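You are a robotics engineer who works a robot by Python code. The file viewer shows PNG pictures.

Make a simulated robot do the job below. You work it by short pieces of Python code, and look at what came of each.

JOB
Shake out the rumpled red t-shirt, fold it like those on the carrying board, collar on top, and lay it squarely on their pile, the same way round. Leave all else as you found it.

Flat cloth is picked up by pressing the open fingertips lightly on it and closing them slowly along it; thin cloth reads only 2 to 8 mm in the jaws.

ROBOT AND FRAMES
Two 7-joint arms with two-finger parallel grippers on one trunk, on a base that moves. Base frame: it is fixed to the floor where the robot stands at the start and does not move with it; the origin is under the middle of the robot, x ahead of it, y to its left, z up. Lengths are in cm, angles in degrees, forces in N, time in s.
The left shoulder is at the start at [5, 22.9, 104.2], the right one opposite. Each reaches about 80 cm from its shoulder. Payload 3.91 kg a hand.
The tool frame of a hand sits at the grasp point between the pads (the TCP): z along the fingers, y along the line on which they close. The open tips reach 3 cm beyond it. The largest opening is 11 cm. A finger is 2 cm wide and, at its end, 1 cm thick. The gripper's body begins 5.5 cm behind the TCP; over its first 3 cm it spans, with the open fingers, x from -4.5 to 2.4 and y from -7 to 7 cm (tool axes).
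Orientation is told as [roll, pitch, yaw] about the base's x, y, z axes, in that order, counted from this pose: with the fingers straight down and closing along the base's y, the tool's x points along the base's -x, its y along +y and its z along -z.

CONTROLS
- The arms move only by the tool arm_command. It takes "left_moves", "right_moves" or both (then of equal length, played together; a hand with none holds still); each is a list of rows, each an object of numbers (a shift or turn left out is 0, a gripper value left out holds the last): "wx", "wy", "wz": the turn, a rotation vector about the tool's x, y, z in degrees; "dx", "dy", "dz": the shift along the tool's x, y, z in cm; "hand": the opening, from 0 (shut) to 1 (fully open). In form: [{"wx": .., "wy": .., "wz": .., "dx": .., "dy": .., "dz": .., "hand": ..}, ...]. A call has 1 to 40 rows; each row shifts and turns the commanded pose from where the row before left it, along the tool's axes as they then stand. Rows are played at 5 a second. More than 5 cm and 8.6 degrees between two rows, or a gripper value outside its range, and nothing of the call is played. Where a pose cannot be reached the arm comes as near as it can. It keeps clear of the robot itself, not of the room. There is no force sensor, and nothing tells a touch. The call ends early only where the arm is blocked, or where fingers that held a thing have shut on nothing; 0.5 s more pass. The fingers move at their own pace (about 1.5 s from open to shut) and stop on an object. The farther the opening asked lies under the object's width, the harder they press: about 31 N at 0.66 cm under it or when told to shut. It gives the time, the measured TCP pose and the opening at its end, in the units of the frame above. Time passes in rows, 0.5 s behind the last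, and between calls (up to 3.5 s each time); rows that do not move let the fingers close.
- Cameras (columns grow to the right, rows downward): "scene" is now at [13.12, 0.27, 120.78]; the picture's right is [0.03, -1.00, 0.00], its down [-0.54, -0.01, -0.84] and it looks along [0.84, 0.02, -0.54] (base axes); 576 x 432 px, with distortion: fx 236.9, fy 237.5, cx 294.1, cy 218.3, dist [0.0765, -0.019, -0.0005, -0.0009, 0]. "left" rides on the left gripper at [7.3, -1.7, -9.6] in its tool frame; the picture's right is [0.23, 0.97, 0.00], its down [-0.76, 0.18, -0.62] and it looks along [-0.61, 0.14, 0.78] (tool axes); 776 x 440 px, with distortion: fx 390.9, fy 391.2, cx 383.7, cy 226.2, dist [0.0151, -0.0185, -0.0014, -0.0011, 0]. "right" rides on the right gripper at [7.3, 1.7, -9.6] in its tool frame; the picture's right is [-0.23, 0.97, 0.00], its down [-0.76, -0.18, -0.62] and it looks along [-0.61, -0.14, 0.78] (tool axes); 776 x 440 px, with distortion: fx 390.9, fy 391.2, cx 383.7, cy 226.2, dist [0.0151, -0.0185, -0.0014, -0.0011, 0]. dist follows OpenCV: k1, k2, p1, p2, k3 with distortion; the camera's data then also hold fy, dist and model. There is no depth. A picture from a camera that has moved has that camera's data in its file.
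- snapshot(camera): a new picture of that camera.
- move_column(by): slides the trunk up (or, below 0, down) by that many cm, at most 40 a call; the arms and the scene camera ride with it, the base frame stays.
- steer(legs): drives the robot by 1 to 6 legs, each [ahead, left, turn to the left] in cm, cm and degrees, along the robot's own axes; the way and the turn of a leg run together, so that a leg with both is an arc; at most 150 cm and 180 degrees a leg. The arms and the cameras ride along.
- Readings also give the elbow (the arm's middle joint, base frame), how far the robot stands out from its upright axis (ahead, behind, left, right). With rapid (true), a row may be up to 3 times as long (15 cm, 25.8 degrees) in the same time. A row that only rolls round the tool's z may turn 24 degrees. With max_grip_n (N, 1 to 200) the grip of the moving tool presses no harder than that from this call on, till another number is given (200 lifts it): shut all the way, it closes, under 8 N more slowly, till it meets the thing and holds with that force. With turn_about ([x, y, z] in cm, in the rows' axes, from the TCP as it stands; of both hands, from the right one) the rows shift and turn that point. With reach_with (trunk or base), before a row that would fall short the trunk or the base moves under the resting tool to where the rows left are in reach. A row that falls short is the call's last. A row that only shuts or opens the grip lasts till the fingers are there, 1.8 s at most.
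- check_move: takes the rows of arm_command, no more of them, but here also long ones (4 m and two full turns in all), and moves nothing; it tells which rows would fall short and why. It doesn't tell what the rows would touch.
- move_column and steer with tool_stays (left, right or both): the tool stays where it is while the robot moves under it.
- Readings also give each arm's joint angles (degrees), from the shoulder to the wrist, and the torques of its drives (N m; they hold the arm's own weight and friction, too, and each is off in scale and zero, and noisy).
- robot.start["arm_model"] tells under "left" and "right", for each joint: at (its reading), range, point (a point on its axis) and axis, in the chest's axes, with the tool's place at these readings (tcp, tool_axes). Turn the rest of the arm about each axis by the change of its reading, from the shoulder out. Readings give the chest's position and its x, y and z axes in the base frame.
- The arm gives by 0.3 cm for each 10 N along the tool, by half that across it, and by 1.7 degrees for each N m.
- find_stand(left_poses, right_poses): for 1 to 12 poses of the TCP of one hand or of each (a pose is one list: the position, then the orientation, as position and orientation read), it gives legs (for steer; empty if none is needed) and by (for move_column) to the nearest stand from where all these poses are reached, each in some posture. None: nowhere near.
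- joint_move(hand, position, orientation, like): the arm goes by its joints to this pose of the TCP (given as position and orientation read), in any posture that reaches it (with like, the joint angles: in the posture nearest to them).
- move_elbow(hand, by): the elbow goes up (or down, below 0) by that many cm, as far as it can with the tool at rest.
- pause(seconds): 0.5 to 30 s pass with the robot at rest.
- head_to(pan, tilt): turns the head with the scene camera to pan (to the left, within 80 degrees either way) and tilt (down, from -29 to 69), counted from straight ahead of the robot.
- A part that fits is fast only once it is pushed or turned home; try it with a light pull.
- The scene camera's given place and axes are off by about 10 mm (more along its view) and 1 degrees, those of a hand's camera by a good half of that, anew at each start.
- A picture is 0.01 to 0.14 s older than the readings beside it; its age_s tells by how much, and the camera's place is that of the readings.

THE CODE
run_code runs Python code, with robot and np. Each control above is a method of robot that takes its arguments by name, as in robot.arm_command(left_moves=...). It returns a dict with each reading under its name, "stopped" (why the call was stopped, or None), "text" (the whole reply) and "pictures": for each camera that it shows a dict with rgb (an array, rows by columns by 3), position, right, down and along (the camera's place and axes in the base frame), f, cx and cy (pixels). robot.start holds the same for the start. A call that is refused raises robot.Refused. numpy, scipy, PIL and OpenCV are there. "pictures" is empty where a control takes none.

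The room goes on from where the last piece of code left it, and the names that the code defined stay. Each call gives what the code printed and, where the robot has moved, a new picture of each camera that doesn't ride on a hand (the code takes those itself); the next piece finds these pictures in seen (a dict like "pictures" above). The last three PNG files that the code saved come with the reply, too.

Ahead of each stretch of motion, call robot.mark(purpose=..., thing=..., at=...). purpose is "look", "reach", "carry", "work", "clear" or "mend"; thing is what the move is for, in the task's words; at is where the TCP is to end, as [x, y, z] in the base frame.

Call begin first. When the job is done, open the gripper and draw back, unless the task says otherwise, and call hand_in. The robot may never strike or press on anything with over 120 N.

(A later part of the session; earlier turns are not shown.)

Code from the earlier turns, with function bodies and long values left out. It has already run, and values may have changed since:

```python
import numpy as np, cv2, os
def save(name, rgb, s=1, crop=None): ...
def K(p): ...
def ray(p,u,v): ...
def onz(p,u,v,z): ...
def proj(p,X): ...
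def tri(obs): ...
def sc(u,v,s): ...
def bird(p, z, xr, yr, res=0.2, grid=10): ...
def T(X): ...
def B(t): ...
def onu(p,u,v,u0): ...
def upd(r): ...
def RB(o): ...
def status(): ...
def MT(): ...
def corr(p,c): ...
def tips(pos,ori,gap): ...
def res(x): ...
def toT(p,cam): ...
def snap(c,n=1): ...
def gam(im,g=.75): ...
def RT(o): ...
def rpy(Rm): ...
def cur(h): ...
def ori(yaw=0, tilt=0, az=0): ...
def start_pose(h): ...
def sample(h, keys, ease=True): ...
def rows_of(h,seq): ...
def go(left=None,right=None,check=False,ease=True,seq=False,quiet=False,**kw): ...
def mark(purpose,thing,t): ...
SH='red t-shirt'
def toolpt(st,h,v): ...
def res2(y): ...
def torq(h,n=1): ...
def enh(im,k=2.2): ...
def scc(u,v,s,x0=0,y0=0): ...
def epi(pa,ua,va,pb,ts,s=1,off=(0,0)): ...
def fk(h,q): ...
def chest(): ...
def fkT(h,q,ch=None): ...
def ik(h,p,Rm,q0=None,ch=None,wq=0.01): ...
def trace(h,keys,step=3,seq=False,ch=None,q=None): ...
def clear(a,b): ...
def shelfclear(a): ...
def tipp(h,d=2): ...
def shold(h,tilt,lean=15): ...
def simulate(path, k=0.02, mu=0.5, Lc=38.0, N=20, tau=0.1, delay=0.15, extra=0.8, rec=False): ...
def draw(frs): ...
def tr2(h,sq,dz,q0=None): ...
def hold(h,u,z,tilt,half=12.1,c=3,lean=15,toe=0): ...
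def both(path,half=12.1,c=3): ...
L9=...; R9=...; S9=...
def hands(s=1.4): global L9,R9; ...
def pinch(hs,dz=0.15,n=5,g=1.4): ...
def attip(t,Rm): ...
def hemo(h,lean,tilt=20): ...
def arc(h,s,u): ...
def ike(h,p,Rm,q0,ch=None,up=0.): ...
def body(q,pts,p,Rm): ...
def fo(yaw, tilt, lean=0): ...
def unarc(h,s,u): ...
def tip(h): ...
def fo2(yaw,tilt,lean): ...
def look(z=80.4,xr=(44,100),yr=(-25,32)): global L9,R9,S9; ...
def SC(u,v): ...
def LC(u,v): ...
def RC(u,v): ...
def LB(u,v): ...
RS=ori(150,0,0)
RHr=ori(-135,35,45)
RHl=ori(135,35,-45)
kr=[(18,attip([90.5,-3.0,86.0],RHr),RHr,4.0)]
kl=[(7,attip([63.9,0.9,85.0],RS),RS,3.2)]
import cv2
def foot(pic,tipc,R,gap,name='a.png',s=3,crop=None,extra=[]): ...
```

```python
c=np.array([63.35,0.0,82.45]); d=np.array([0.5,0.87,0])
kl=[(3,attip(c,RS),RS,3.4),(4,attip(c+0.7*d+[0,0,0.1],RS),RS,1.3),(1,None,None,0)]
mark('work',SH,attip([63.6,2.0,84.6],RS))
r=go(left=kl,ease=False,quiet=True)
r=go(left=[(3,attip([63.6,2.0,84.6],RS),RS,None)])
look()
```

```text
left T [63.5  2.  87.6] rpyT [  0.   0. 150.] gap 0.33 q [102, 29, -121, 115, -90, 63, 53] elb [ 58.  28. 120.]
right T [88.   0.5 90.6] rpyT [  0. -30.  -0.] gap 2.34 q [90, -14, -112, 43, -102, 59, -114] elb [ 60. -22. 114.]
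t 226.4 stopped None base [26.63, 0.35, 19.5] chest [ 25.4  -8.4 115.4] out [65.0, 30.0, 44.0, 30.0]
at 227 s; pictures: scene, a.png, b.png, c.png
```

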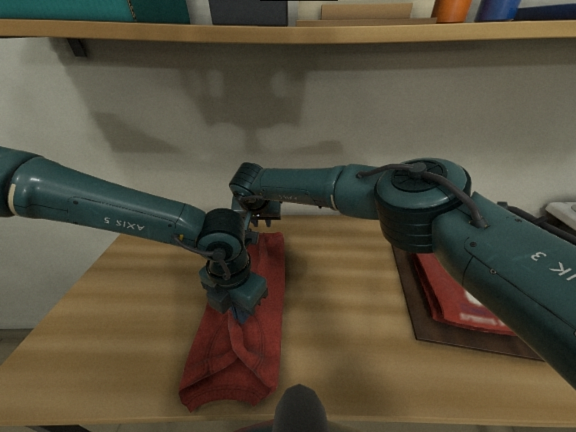

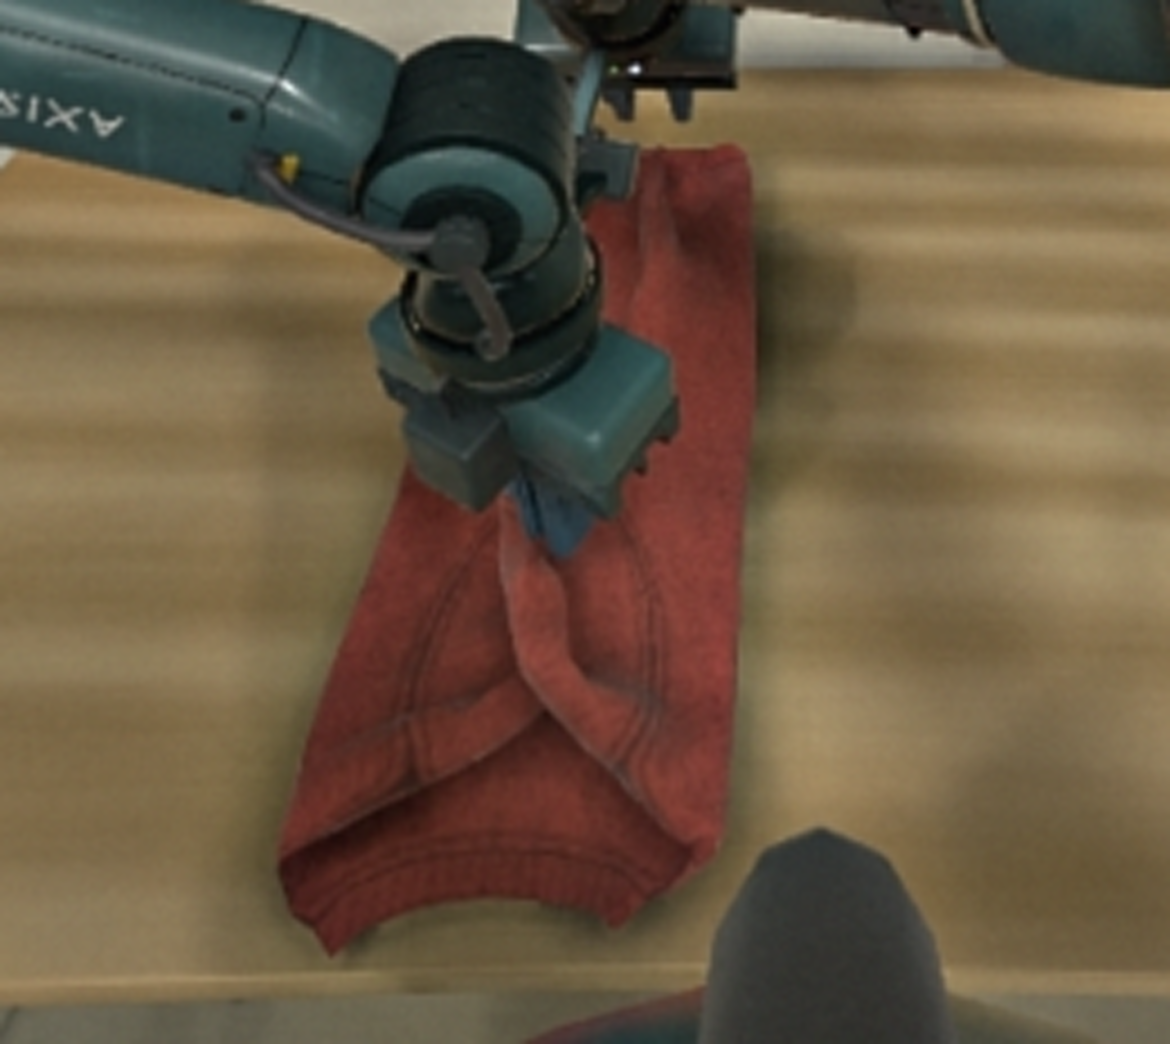

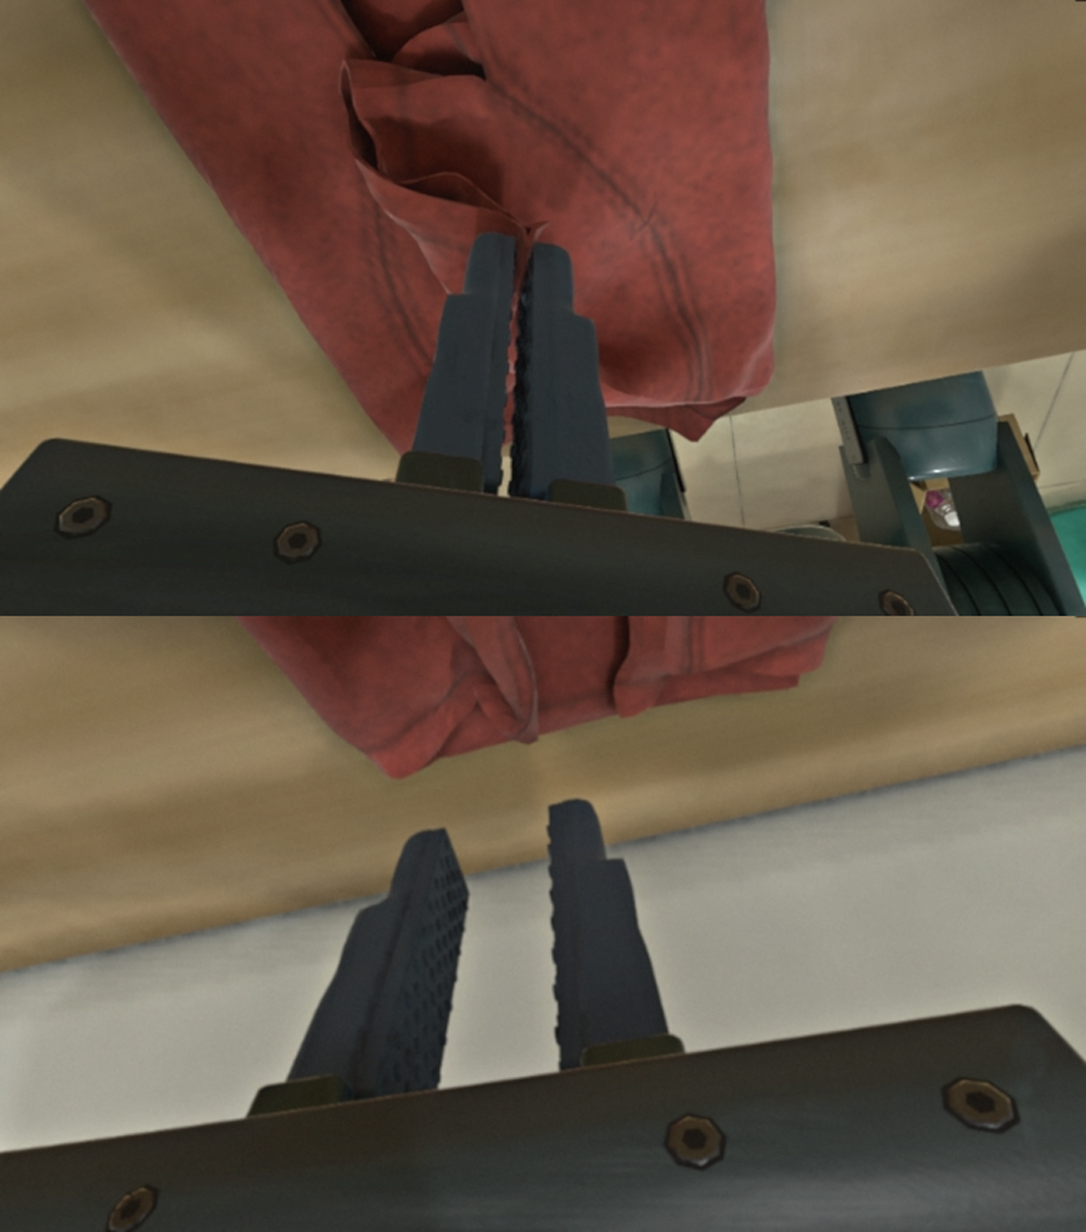

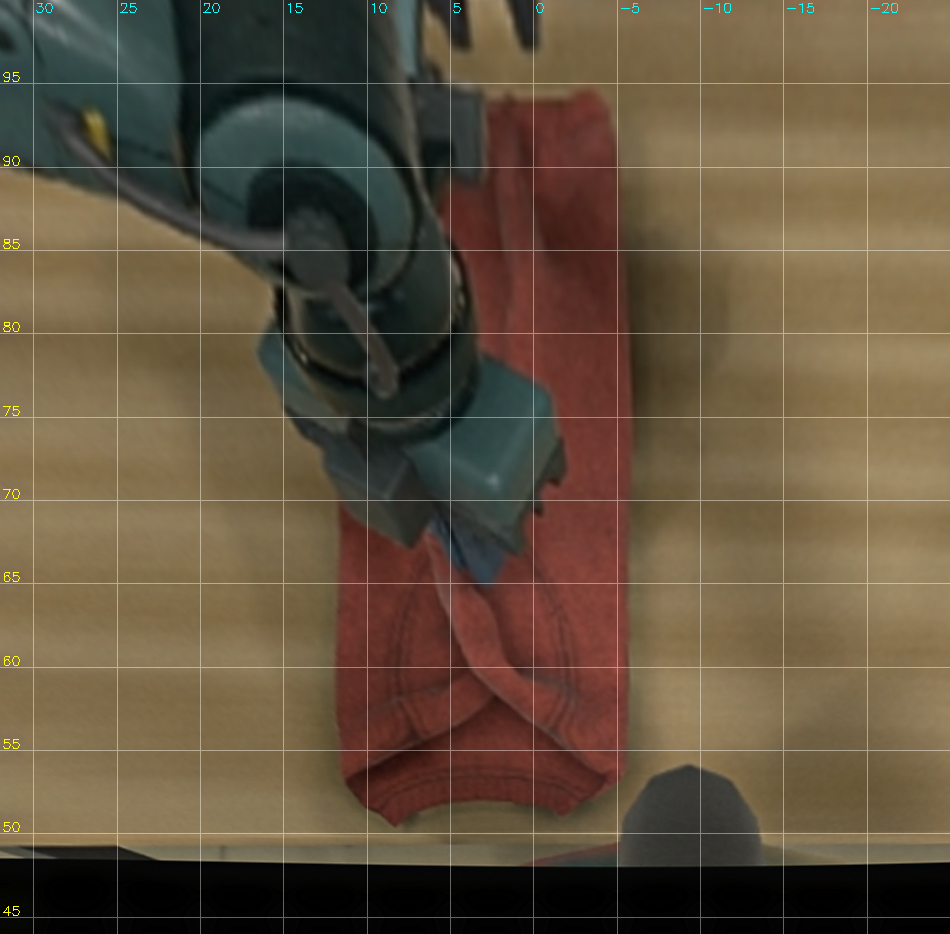

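```python
RS2=ori(150,8,90)
kl=[(5,attip([63.3,7.8,82.9],RS2),RS2,None),(3,attip([63.6,8.9,82.6],RS2),RS2,2.2),(3,attip([64.6,12.3,82.6],RS2),RS2,None),(3,attip([67,13.0,87],RS2),RS2,3.0)]
mark('work',SH,kl[-1][1])
r=go(left=kl)
look()
```

```text
left T [67.2 12.6 90. ] rpyT [ -7.  -4. 150.] gap 3.03 q [107, 42, -123, 112, -89, 73, 36] elb [ 54.  34. 121.]
right T [88.   0.4 90.5] rpyT [  0. -30.  -0.] gap 2.34 q [90, -14, -112, 43, -102, 60, -114] elb [ 60. -22. 114.]
t 229.8 stopped None base [26.63, 0.35, 19.5] chest [ 25.4  -8.4 115.2] out [65.0, 30.0, 50.0, 30.0]
at 230 s; pictures: scene, a.png, b.png, c.png
```

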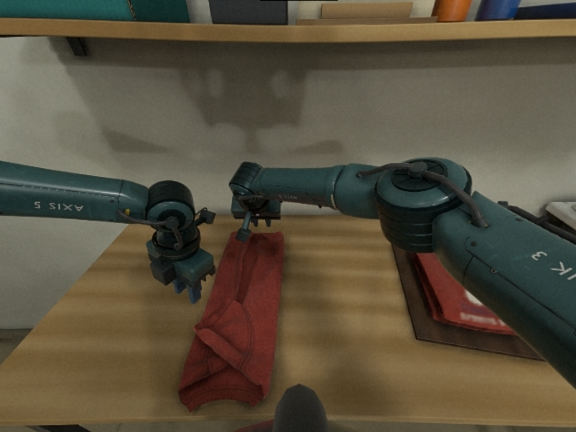

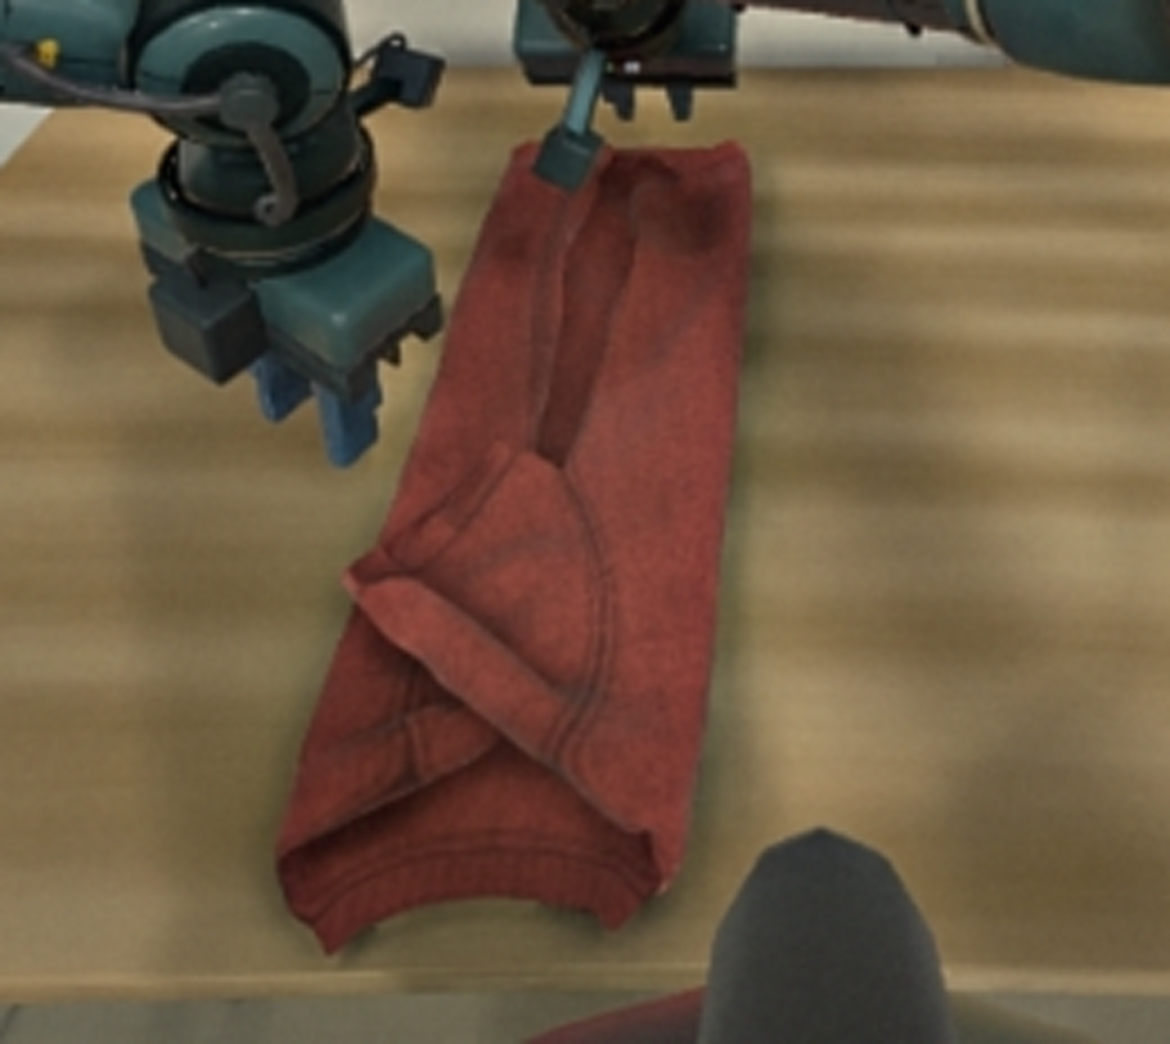

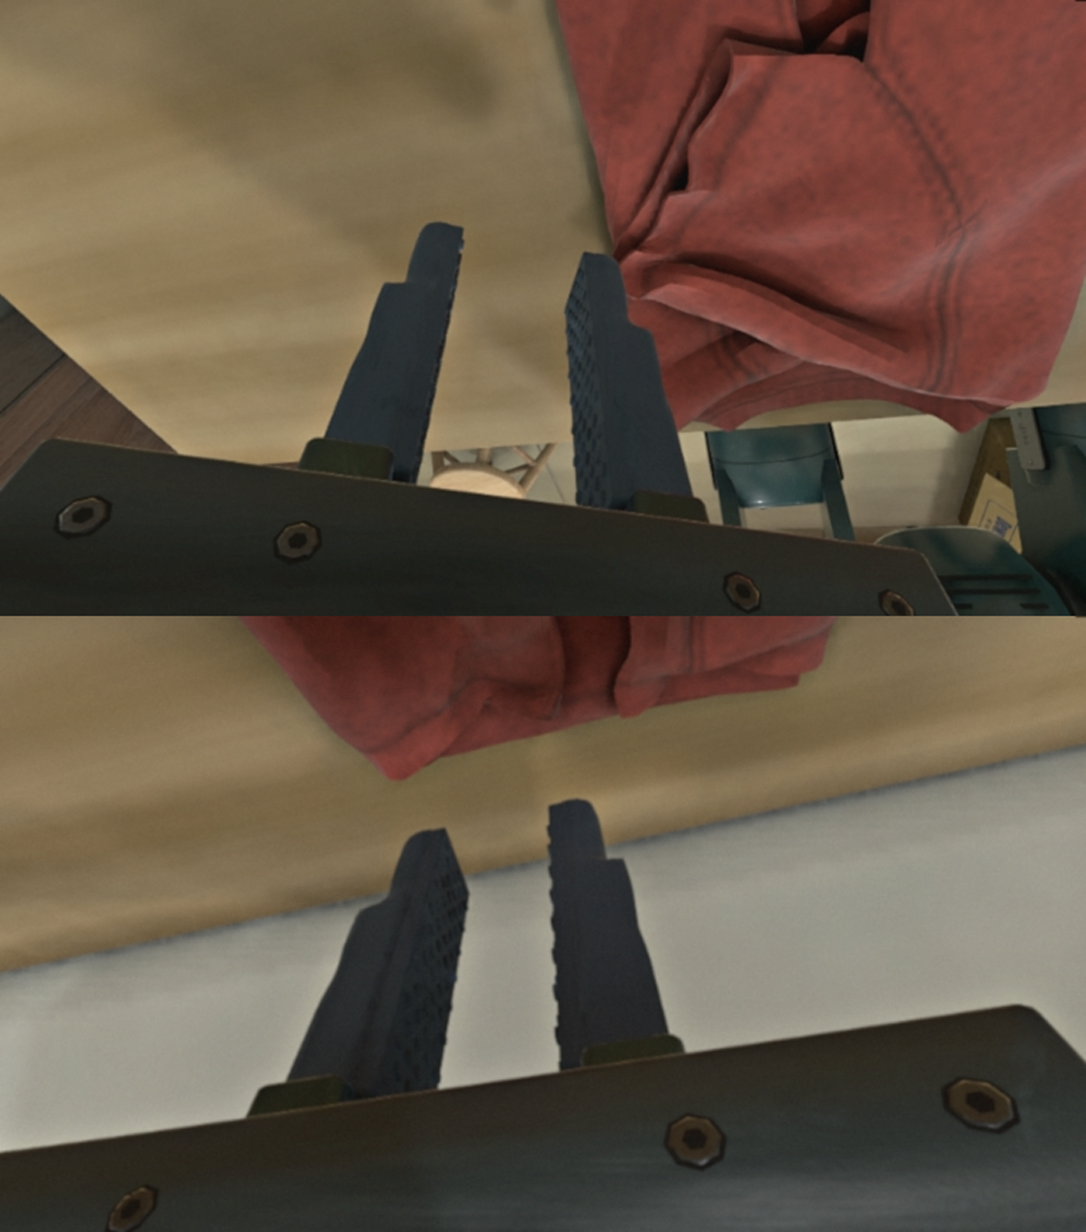

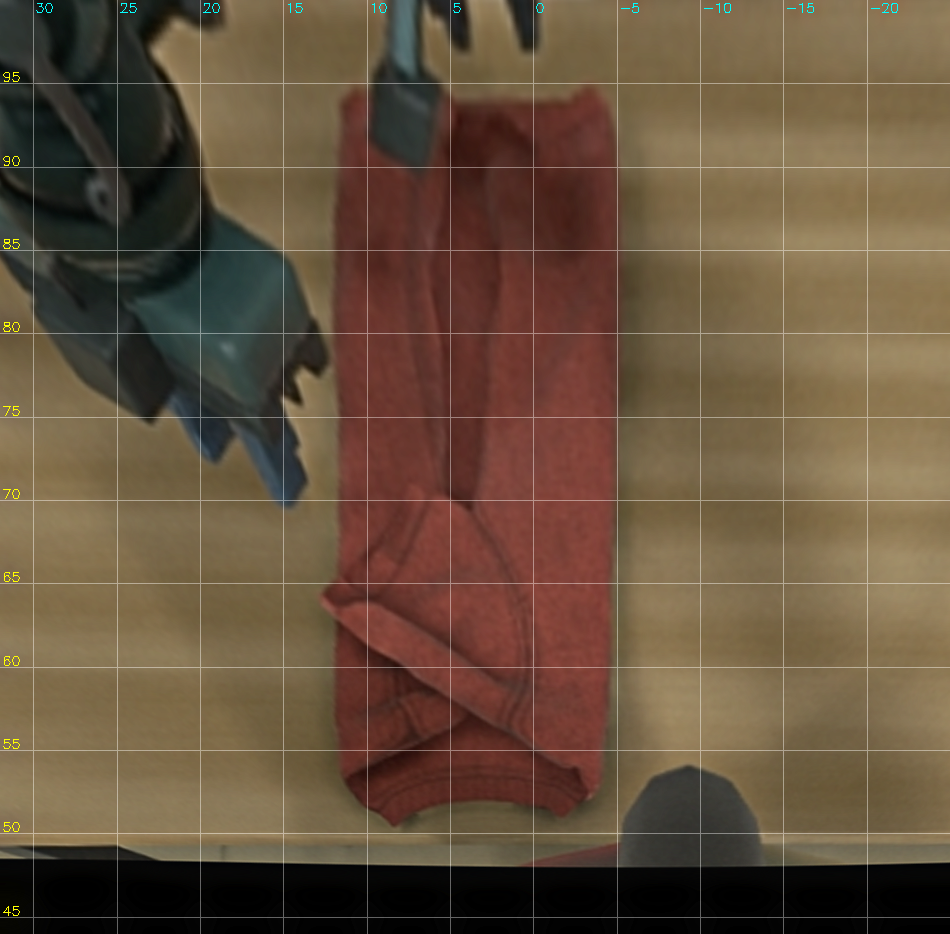

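```python
RHl=ori(148,34,-40); RHr=ori(-148,34,40)
dl=np.array([np.sin(np.radians(32)),np.cos(np.radians(32)),0]); dr=dl*[1,-1,1]
cl=np.array([92.4,10.1,80.35]); cr=np.array([92.5,-3.5,80.35])
REl=ori(90,22,-80); REr=ori(-90,22,80)
RMl=ori(115,28,-58); RMr=ori(-115,28,58)
kl=[(20,attip(cl+[-0.5,0,5],RHl),RHl,4.2),(4,attip(cl,RHl),RHl,None)]
kr=[(20,attip(cr+[-0.5,0,5],RHr),RHr,4.2),(4,attip(cr,RHr),RHr,None)]
fl=[(3,attip(cl-dl*1.1,RHl),RHl,0),(9,attip([75,9.4,95],RMl),RMl,None),(9,attip([54.3,9.4,83],REl),REl,None)]
fr=[(3,attip(cr-dr*1.1,RHr),RHr,0),(9,attip([75,-2.6,95],RMr),RMr,None),(9,attip([54.3,-2.4,83],REr),REr,None)]
a=trace('left',kl+fl,3); b=trace('right',kr+fr,3)
print(clear(a,b)); print(shelfclear(a),shelfclear(b))
go(left=kl,right=kr,check=True)
```

```text
left 2 [106, 45, -122, 112, -92, 68, 35] e0.0 elb [ 53.  35. 121.] wr [ 67.  11. 109.]
left 5 [104, 45, -121, 107, -93, 63, 31] e0.0 elb [ 53.  35. 120.] wr [ 69.  13. 109.]
left 8 [101, 44, -118, 98, -92, 57, 24] e0.0 elb [ 54.  35. 119.] wr [ 73.  14. 108.]
left 11 [97, 41, -115, 87, -88, 52, 16] e0.0 elb [ 55.  33. 118.] wr [ 77.  15. 107.]
left 14 [93, 37, -112, 76, -84, 47, 7] e0.0 elb [ 56.  32. 116.] wr [ 80.  16. 106.]
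left 17 [88, 35, -107, 68, -80, 42, -2] e0.0 elb [ 57.  31. 114.] wr [ 82.  17. 105.]
left 20 [84, 35, -105, 64, -77, 38, -8] e0.0 elb [ 57.  30. 112.] wr [ 83.  18. 103.]
left 23 [79, 32, -104, 59, -76, 36, -12] e0.0 elb [ 57.  29. 110.] wr [83. 18. 99.]
left 26 [80, 32, -105, 61, -78, 34, -9] e0.0 elb [ 57.  29. 110.] wr [82. 17. 99.]
left 29 [85, 39, -106, 73, -79, 39, -13] e0.0 elb [ 56.  32. 113.] wr [ 80.  18. 103.]
left 32 [95, 49, -106, 93, -81, 48, -14] e0.0 elb [ 52.  37. 117.] wr [ 75.  18. 110.]
left 35 [101, 57, -105, 108, -81, 55, -17] e0.0 elb [ 49.  40. 118.] wr [ 70.  18. 114.]
left 38 [100, 65, -109, 123, -88, 54, -18] e0.0 elb [ 45.  42. 117.] wr [ 63.  18. 112.]
left 41 [93, 71, -115, 135, -102, 50, -17] e0.0 elb [ 42.  43. 115.] wr [ 56.  18. 106.]
left 44 [89, 72, -120, 138, -109, 49, -22] e0.0 elb [ 42.  43. 114.] wr [ 53.  18. 103.]
right 2 [88, -14, -109, 39, -98, 61, -98] e0.0 elb [ 60. -22. 114.] wr [ 80.  -0. 108.]
right 5 [87, -12, -106, 38, -95, 61, -81] e0.0 elb [ 60. -23. 113.] wr [ 81.  -2. 108.]
right 8 [86, -9, -103, 38, -93, 60, -63] e0.0 elb [ 61. -25. 113.] wr [ 82.  -4. 108.]
right 11 [85, -5, -101, 41, -92, 57, -43] e0.0 elb [ 61. -27. 112.] wr [ 83.  -7. 107.]
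right 14 [84, -1, -99, 44, -92, 53, -22] e0.0 elb [ 61. -29. 112.] wr [ 83.  -9. 106.]
right 17 [82, 2, -99, 48, -93, 47, 0] e0.0 elb [ 61. -31. 111.] wr [ 83. -11. 105.]
right 20 [80, 3, -99, 48, -96, 43, 16] e0.0 elb [ 61. -31. 110.] wr [ 83. -11. 103.]
right 23 [75, -1, -99, 40, -95, 40, 11] e0.0 elb [ 60. -29. 107.] wr [ 83. -11.  99.]
right 26 [76, -1, -99, 41, -96, 39, 13] e0.0 elb [ 60. -29. 107.] wr [ 82. -10.  99.]
right 29 [81, 6, -100, 58, -97, 44, 12] e0.0 elb [ 61. -33. 110.] wr [ 80. -11. 103.]
right 32 [90, 15, -100, 80, -97, 51, 15] e0.0 elb [ 61. -37. 115.] wr [ 75. -11. 110.]
right 35 [96, 19, -99, 96, -95, 56, 14] e0.0 elb [ 60. -40. 118.] wr [ 70. -11. 114.]
right 38 [95, 21, -102, 110, -101, 55, 20] e0.0 elb [ 60. -41. 117.] wr [ 63. -11. 112.]
right 41 [89, 19, -108, 121, -115, 55, 28] e0.0 elb [ 60. -40. 114.] wr [ 56. -11. 106.]
right 44 [86, 16, -112, 123, -119, 54, 25] e0.0 elb [ 61. -38. 113.] wr [ 53. -11. 103.]
[1, 1, 1, 0, 0, -1, -1, -1, -1, 0, 0, 1, 2, 3, 4, 5, 7, 8, 8, 8, 8, 8, 8, 8, 8, 7, 6, 7, 7, 7, 7, 6, 6, 5, 5, 4, 4, 4, 3, 3, 2, 2, 2, 2, 1]
[18, 18, 18, 17, 17, 17, 16, 16, 16, 16, 15, 15, 15, 15, 15, 15, 16, 16, 17, 17, 18, 19, 20, 20, 20, 20, 20, 20, 19, 18, 17, 15, 13, 12, 11, 12, 13, 15, 18, 21, 24, 27, 29, 31, 31] [15, 15, 15, 15, 14, 14, 14, 14, 14, 14, 15, 15, 15, 15, 15, 16, 16, 16, 17, 17, 18, 19, 20, 21, 21, 21, 21, 20, 19, 18, 17, 15, 13, 12, 11, 12, 13, 15, 16, 16, 16, 17, 17, 18, 18]
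24 {'left_moves': (np.float64(1.7), np.float64(2.0)), 'right_moves': (np.float64(1.7), np.float64(7.7))} every row is in reach
at 230 s; pictures: scene
```

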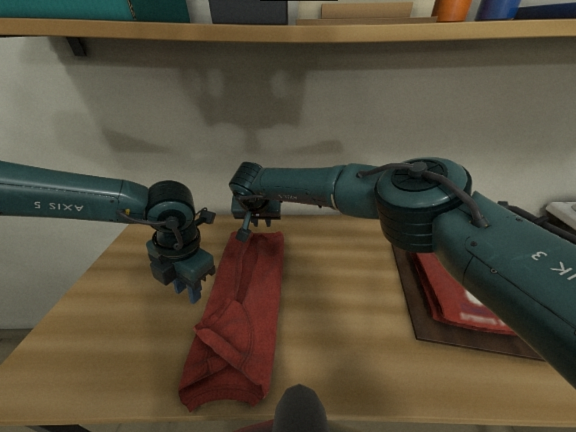

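```python
REl=ori(90,28,-85); REr=ori(-90,28,85)
RMl=ori(115,30,-60); RMr=ori(-115,30,60)
RW=ori(149,18,-50)
kl=[(10,attip([77,18.5,87.5],RW),RW,3.6),(10,attip(cl+[-0.5,0.3,4],RHl),RHl,4.2)]
kr=[(20,attip(cr+[-0.5,-0.3,4],RHr),RHr,4.2)]
fl=[(3,attip(cl,RHl),RHl,None),(3,attip(cl-dl*1.1,RHl),RHl,0),(9,attip([75,9.4,95],RMl),RMl,None),(9,attip([54.3,9.4,83],REl),REl,None)]
fr=[(3,attip(cr,RHr),RHr,None),(3,attip(cr-dr*1.1,RHr),RHr,0),(9,attip([75,-2.6,95],RMr),RMr,None),(9,attip([54.3,-2.4,83],REr),REr,None)]
a=trace('left',kl+fl,50); b=trace('right',kr+fr,50)
print(clear(a,b))
go(left=kl,right=kr,check=True)
```

```text
left 43 [90, 75, -122, 136, -100, 43, -33] e0.0 elb [ 40.  44. 114.] wr [ 53.  20. 102.]
right 43 [83, 21, -111, 124, -122, 49, 23] e0.0 elb [ 60. -41. 111.] wr [ 53. -13. 102.]
[2, 2, 2, 3, 4, 5, 6, 7, 8, 9, 9, 9, 9, 9, 9, 9, 10, 10, 9, 9, 9, 8, 8, 7, 7, 6, 7, 7, 8, 7, 7, 7, 6, 6, 5, 5, 5, 5, 5, 5, 5, 5, 5, 5]
20 {'left_moves': (np.float64(2.3), np.float64(2.5)), 'right_moves': (np.float64(0.5), np.float64(7.7))} every row is in reach
at 230 s; pictures: scene
```

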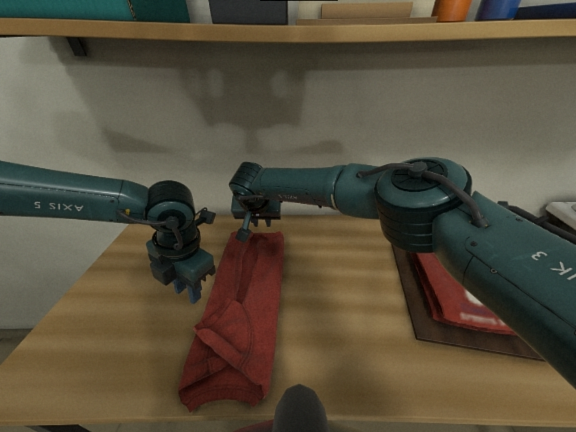

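```python
mark('reach',SH,attip(cl,RHl))
r=go(left=kl,right=kr)
look()
foot(L9,cl,RHl,4.2,'a.png',2); foot(R9,cr,RHr,4.2,'c.png',2)
from PIL import Image
Image.fromarray(np.vstack([np.array(Image.open('a.png')),np.array(Image.open('c.png'))])[:, 200:1400]).save('b.png')
pp=proj(S9,(92,3,80)); print(pp)
save('a.png',enh(S9['rgb']),7,(190,180,330,300))
```

```text
left T [90.6 11.4 86.8] rpyT [  5.  33. 150.] gap 4.23 q [86, 35, -108, 65, -74, 37, -8] elb [ 57.  30. 113.]
right T [90.8 -4.8 87. ] rpyT [  -5.   33. -149.] gap 4.14 q [80, 3, -99, 48, -96, 43, 16] elb [ 61. -31. 110.]
t 234.8 stopped None base [26.63, 0.35, 19.5] chest [ 25.5  -8.4 115.4] out [69.0, 30.0, 46.0, 30.0]
[[257.71972222 238.0774711 ]]
at 235 s; pictures: scene, c.png, b.png, a.png
```

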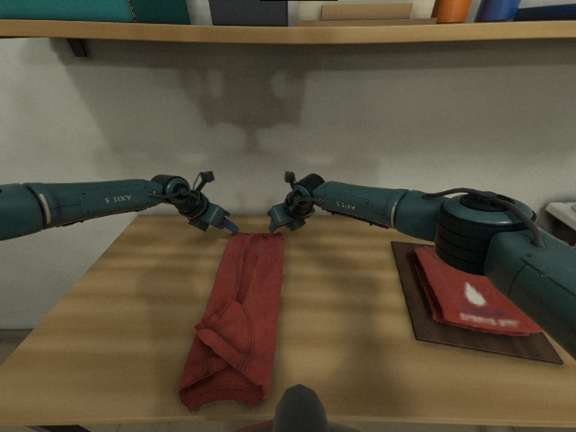

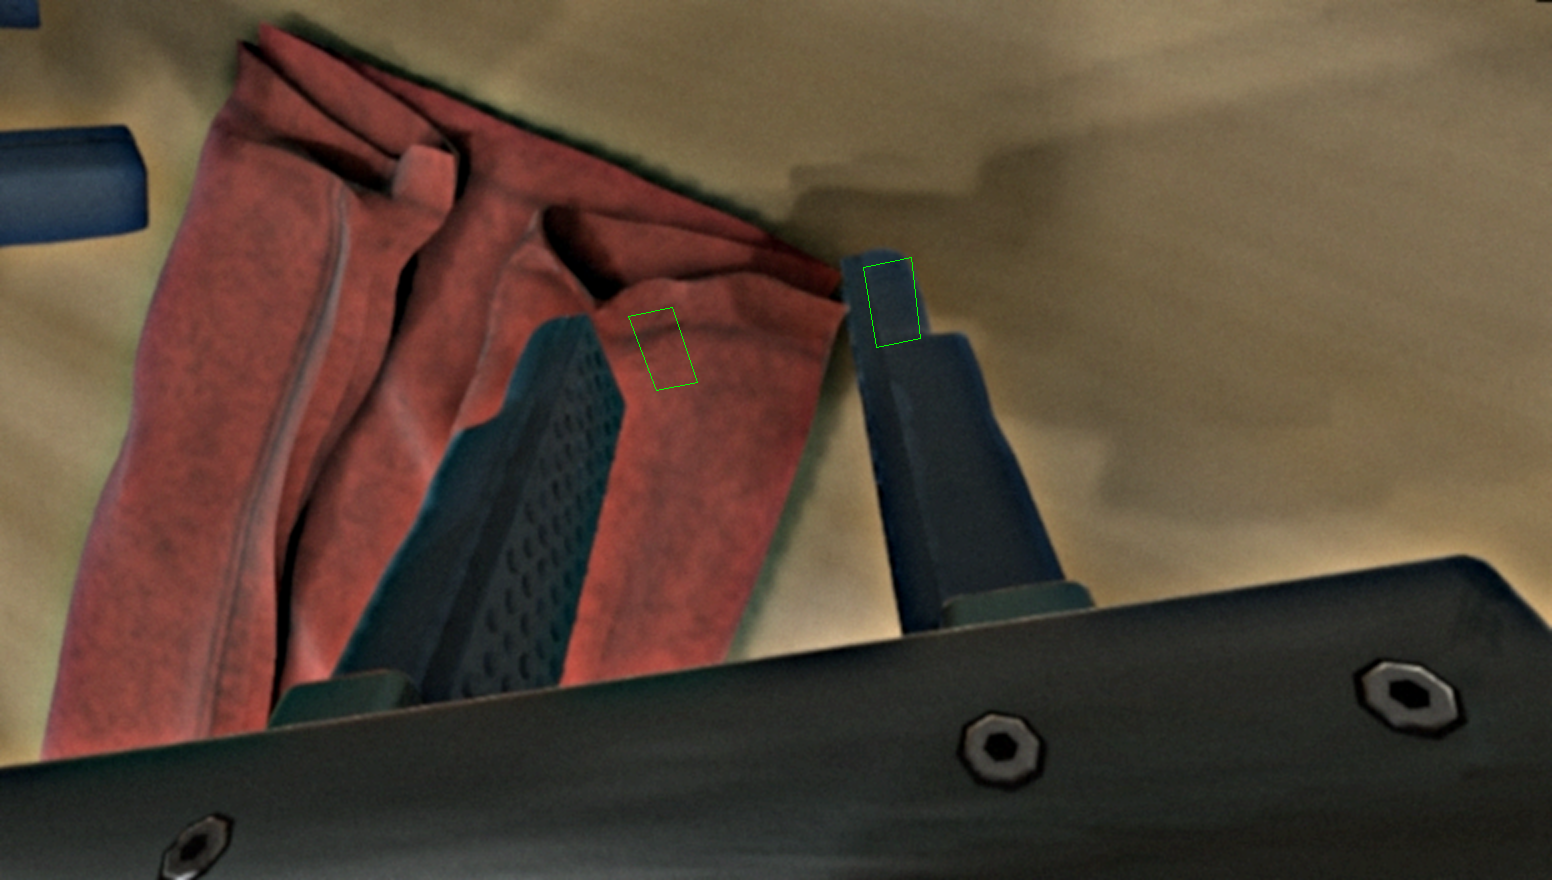

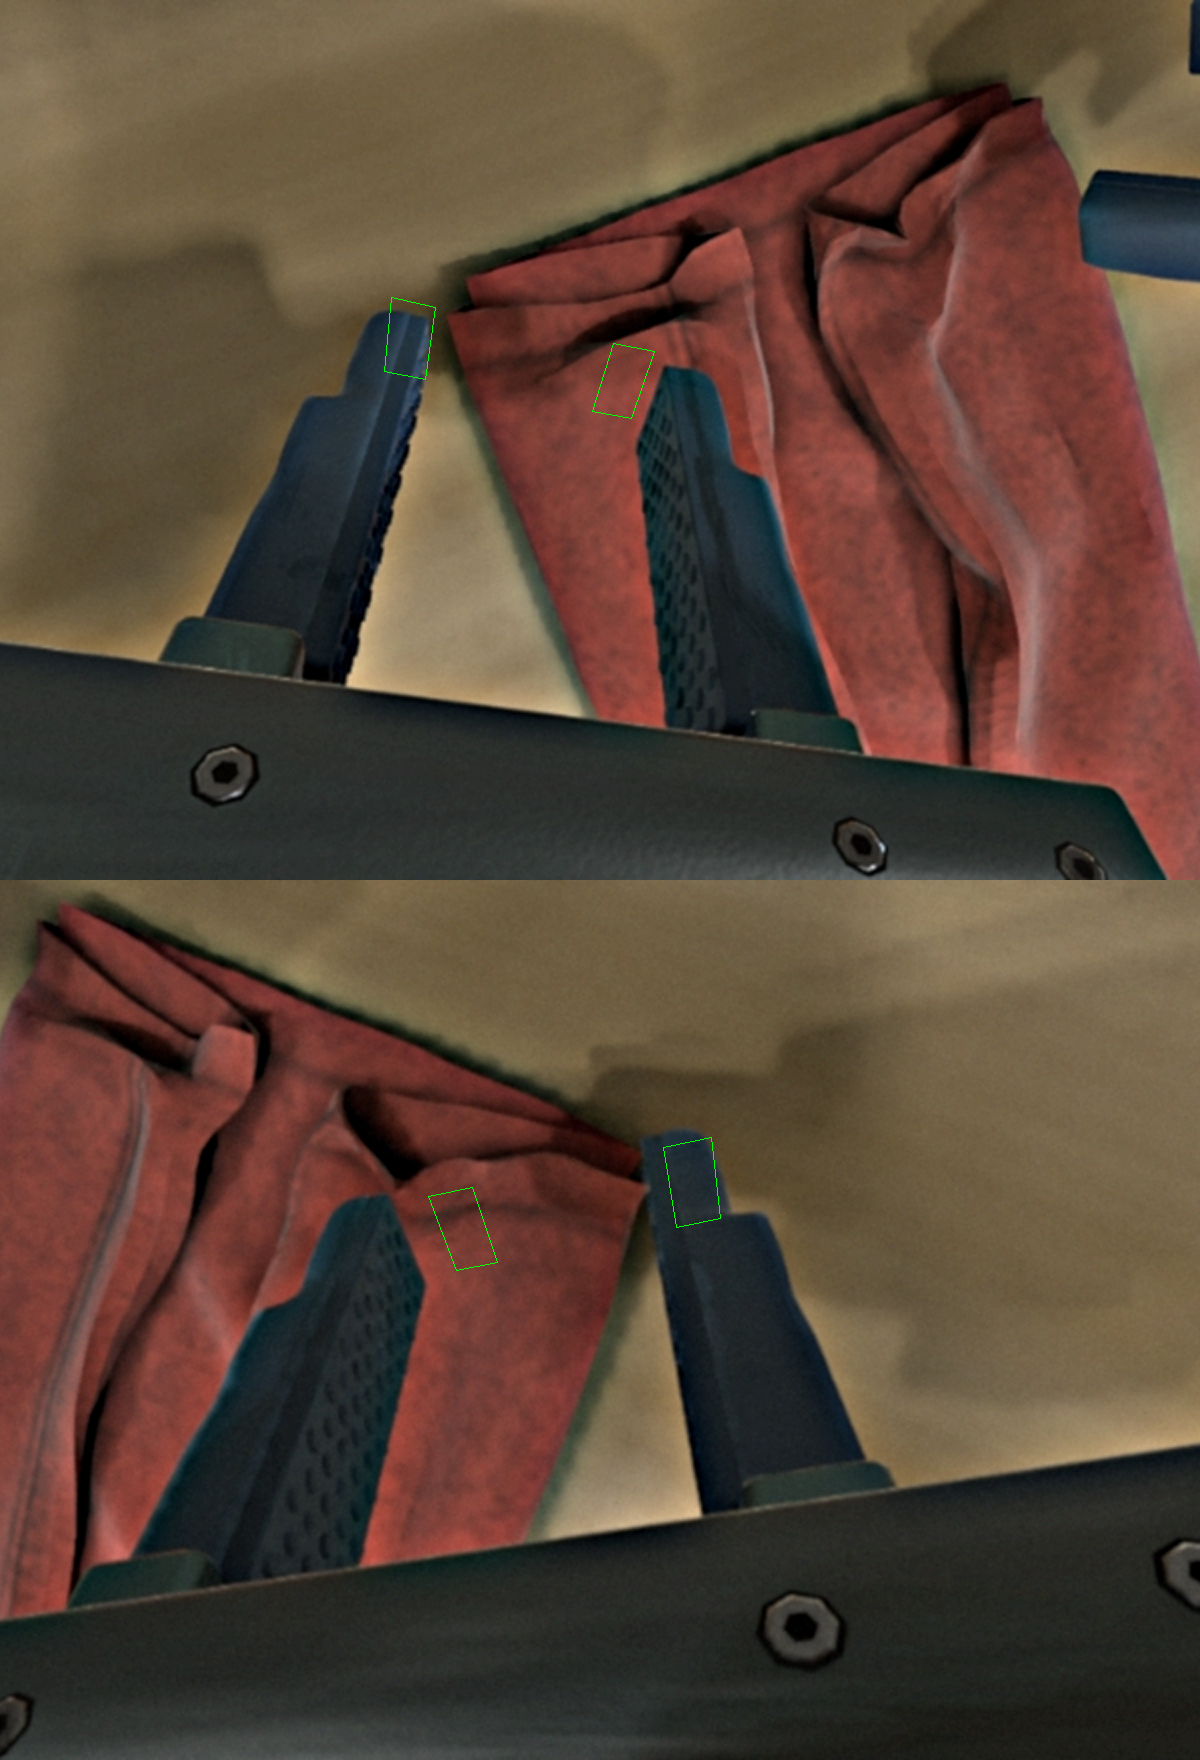

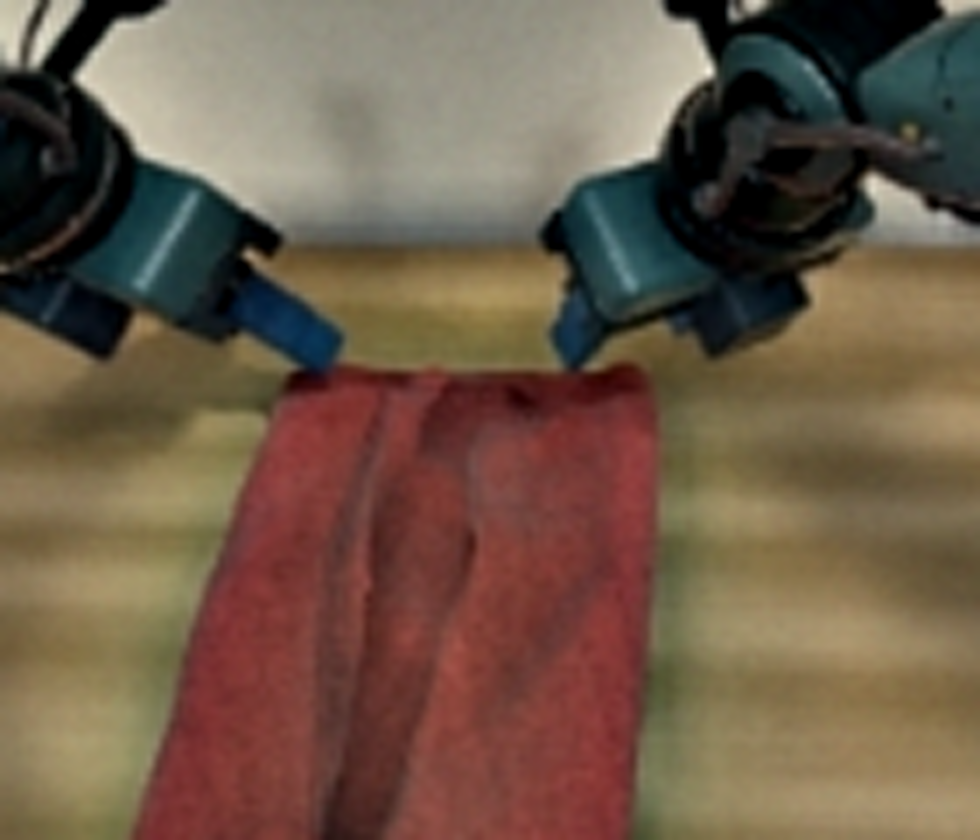

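```python
print(tri([(L9,646/2,313/2),(R9,240/2,42/2)]), tri([(L9,668/2,277/2),(R9,262/2,25/2)]), tri([(L9,1242/2,99/2),(R9,846/2,305/2)]))
cl=np.array([92.5,10.2,80.3]); cr=np.array([92.5,-3.55,80.3])
kl=[(4,attip(cl,RHl),RHl,4.5),(5,attip(cl-dl*1.1,RHl),RHl,1.5),(1,None,None,0)]
kr=[(4,attip(cr,RHr),RHr,4.5),(5,attip(cr-dr*1.1,RHr),RHr,1.5),(1,None,None,0)]
mark('reach',SH,kl[1][1])
r=go(left=kl,right=kr,ease=False)
R1l=ori(138,33,-46); R1r=ori(-138,33,46)
kl=[(5,attip([89.5,9.4,86],R1l),R1l,None)]
kr=[(5,attip([89.5,-2.8,86],R1r),R1r,None)]
mark('work',SH,attip([54.3,9.4,83],REl))
r=go(left=kl,right=kr)
look()
```

```text
(array([93.96, 11.24, 80.45]), [0.1, 0.1]) (array([94.5 , 10.47, 80.75]), [0.11, 0.11]) (array([93.47, -4.83, 81.08]), [0.03, 0.03])
left T [90.7 10.2 83. ] rpyT [  5.  34. 150.] gap 0.51 q [81, 31, -108, 61, -75, 33, -9] elb [ 58.  29. 111.]
right T [90.6 -3.6 83.1] rpyT [  -5.   34. -149.] gap 0.39 q [76, -1, -99, 42, -97, 39, 14] elb [ 60. -29. 107.]
t 242.1 stopped None base [26.63, 0.35, 19.5] chest [ 25.4  -8.4 115.4] out [69.0, 30.0, 44.0, 30.0]
left T [88.3 10.6 88.3] rpyT [  3.  33. 139.] gap 0.45 q [87, 38, -107, 71, -75, 40, -16] elb [ 56.  32. 114.]
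right T [88.4 -4.1 88.3] rpyT [  -3.   33. -139.] gap 0.36 q [82, 6, -98, 56, -95, 45, 11] elb [ 61. -33. 111.]
t 243.6 stopped None base [26.63, 0.35, 19.5] chest [ 25.5  -8.4 115.4] out [67.0, 30.0, 48.0, 31.0]
at 244 s; pictures: scene, a.png, b.png, c.png
```

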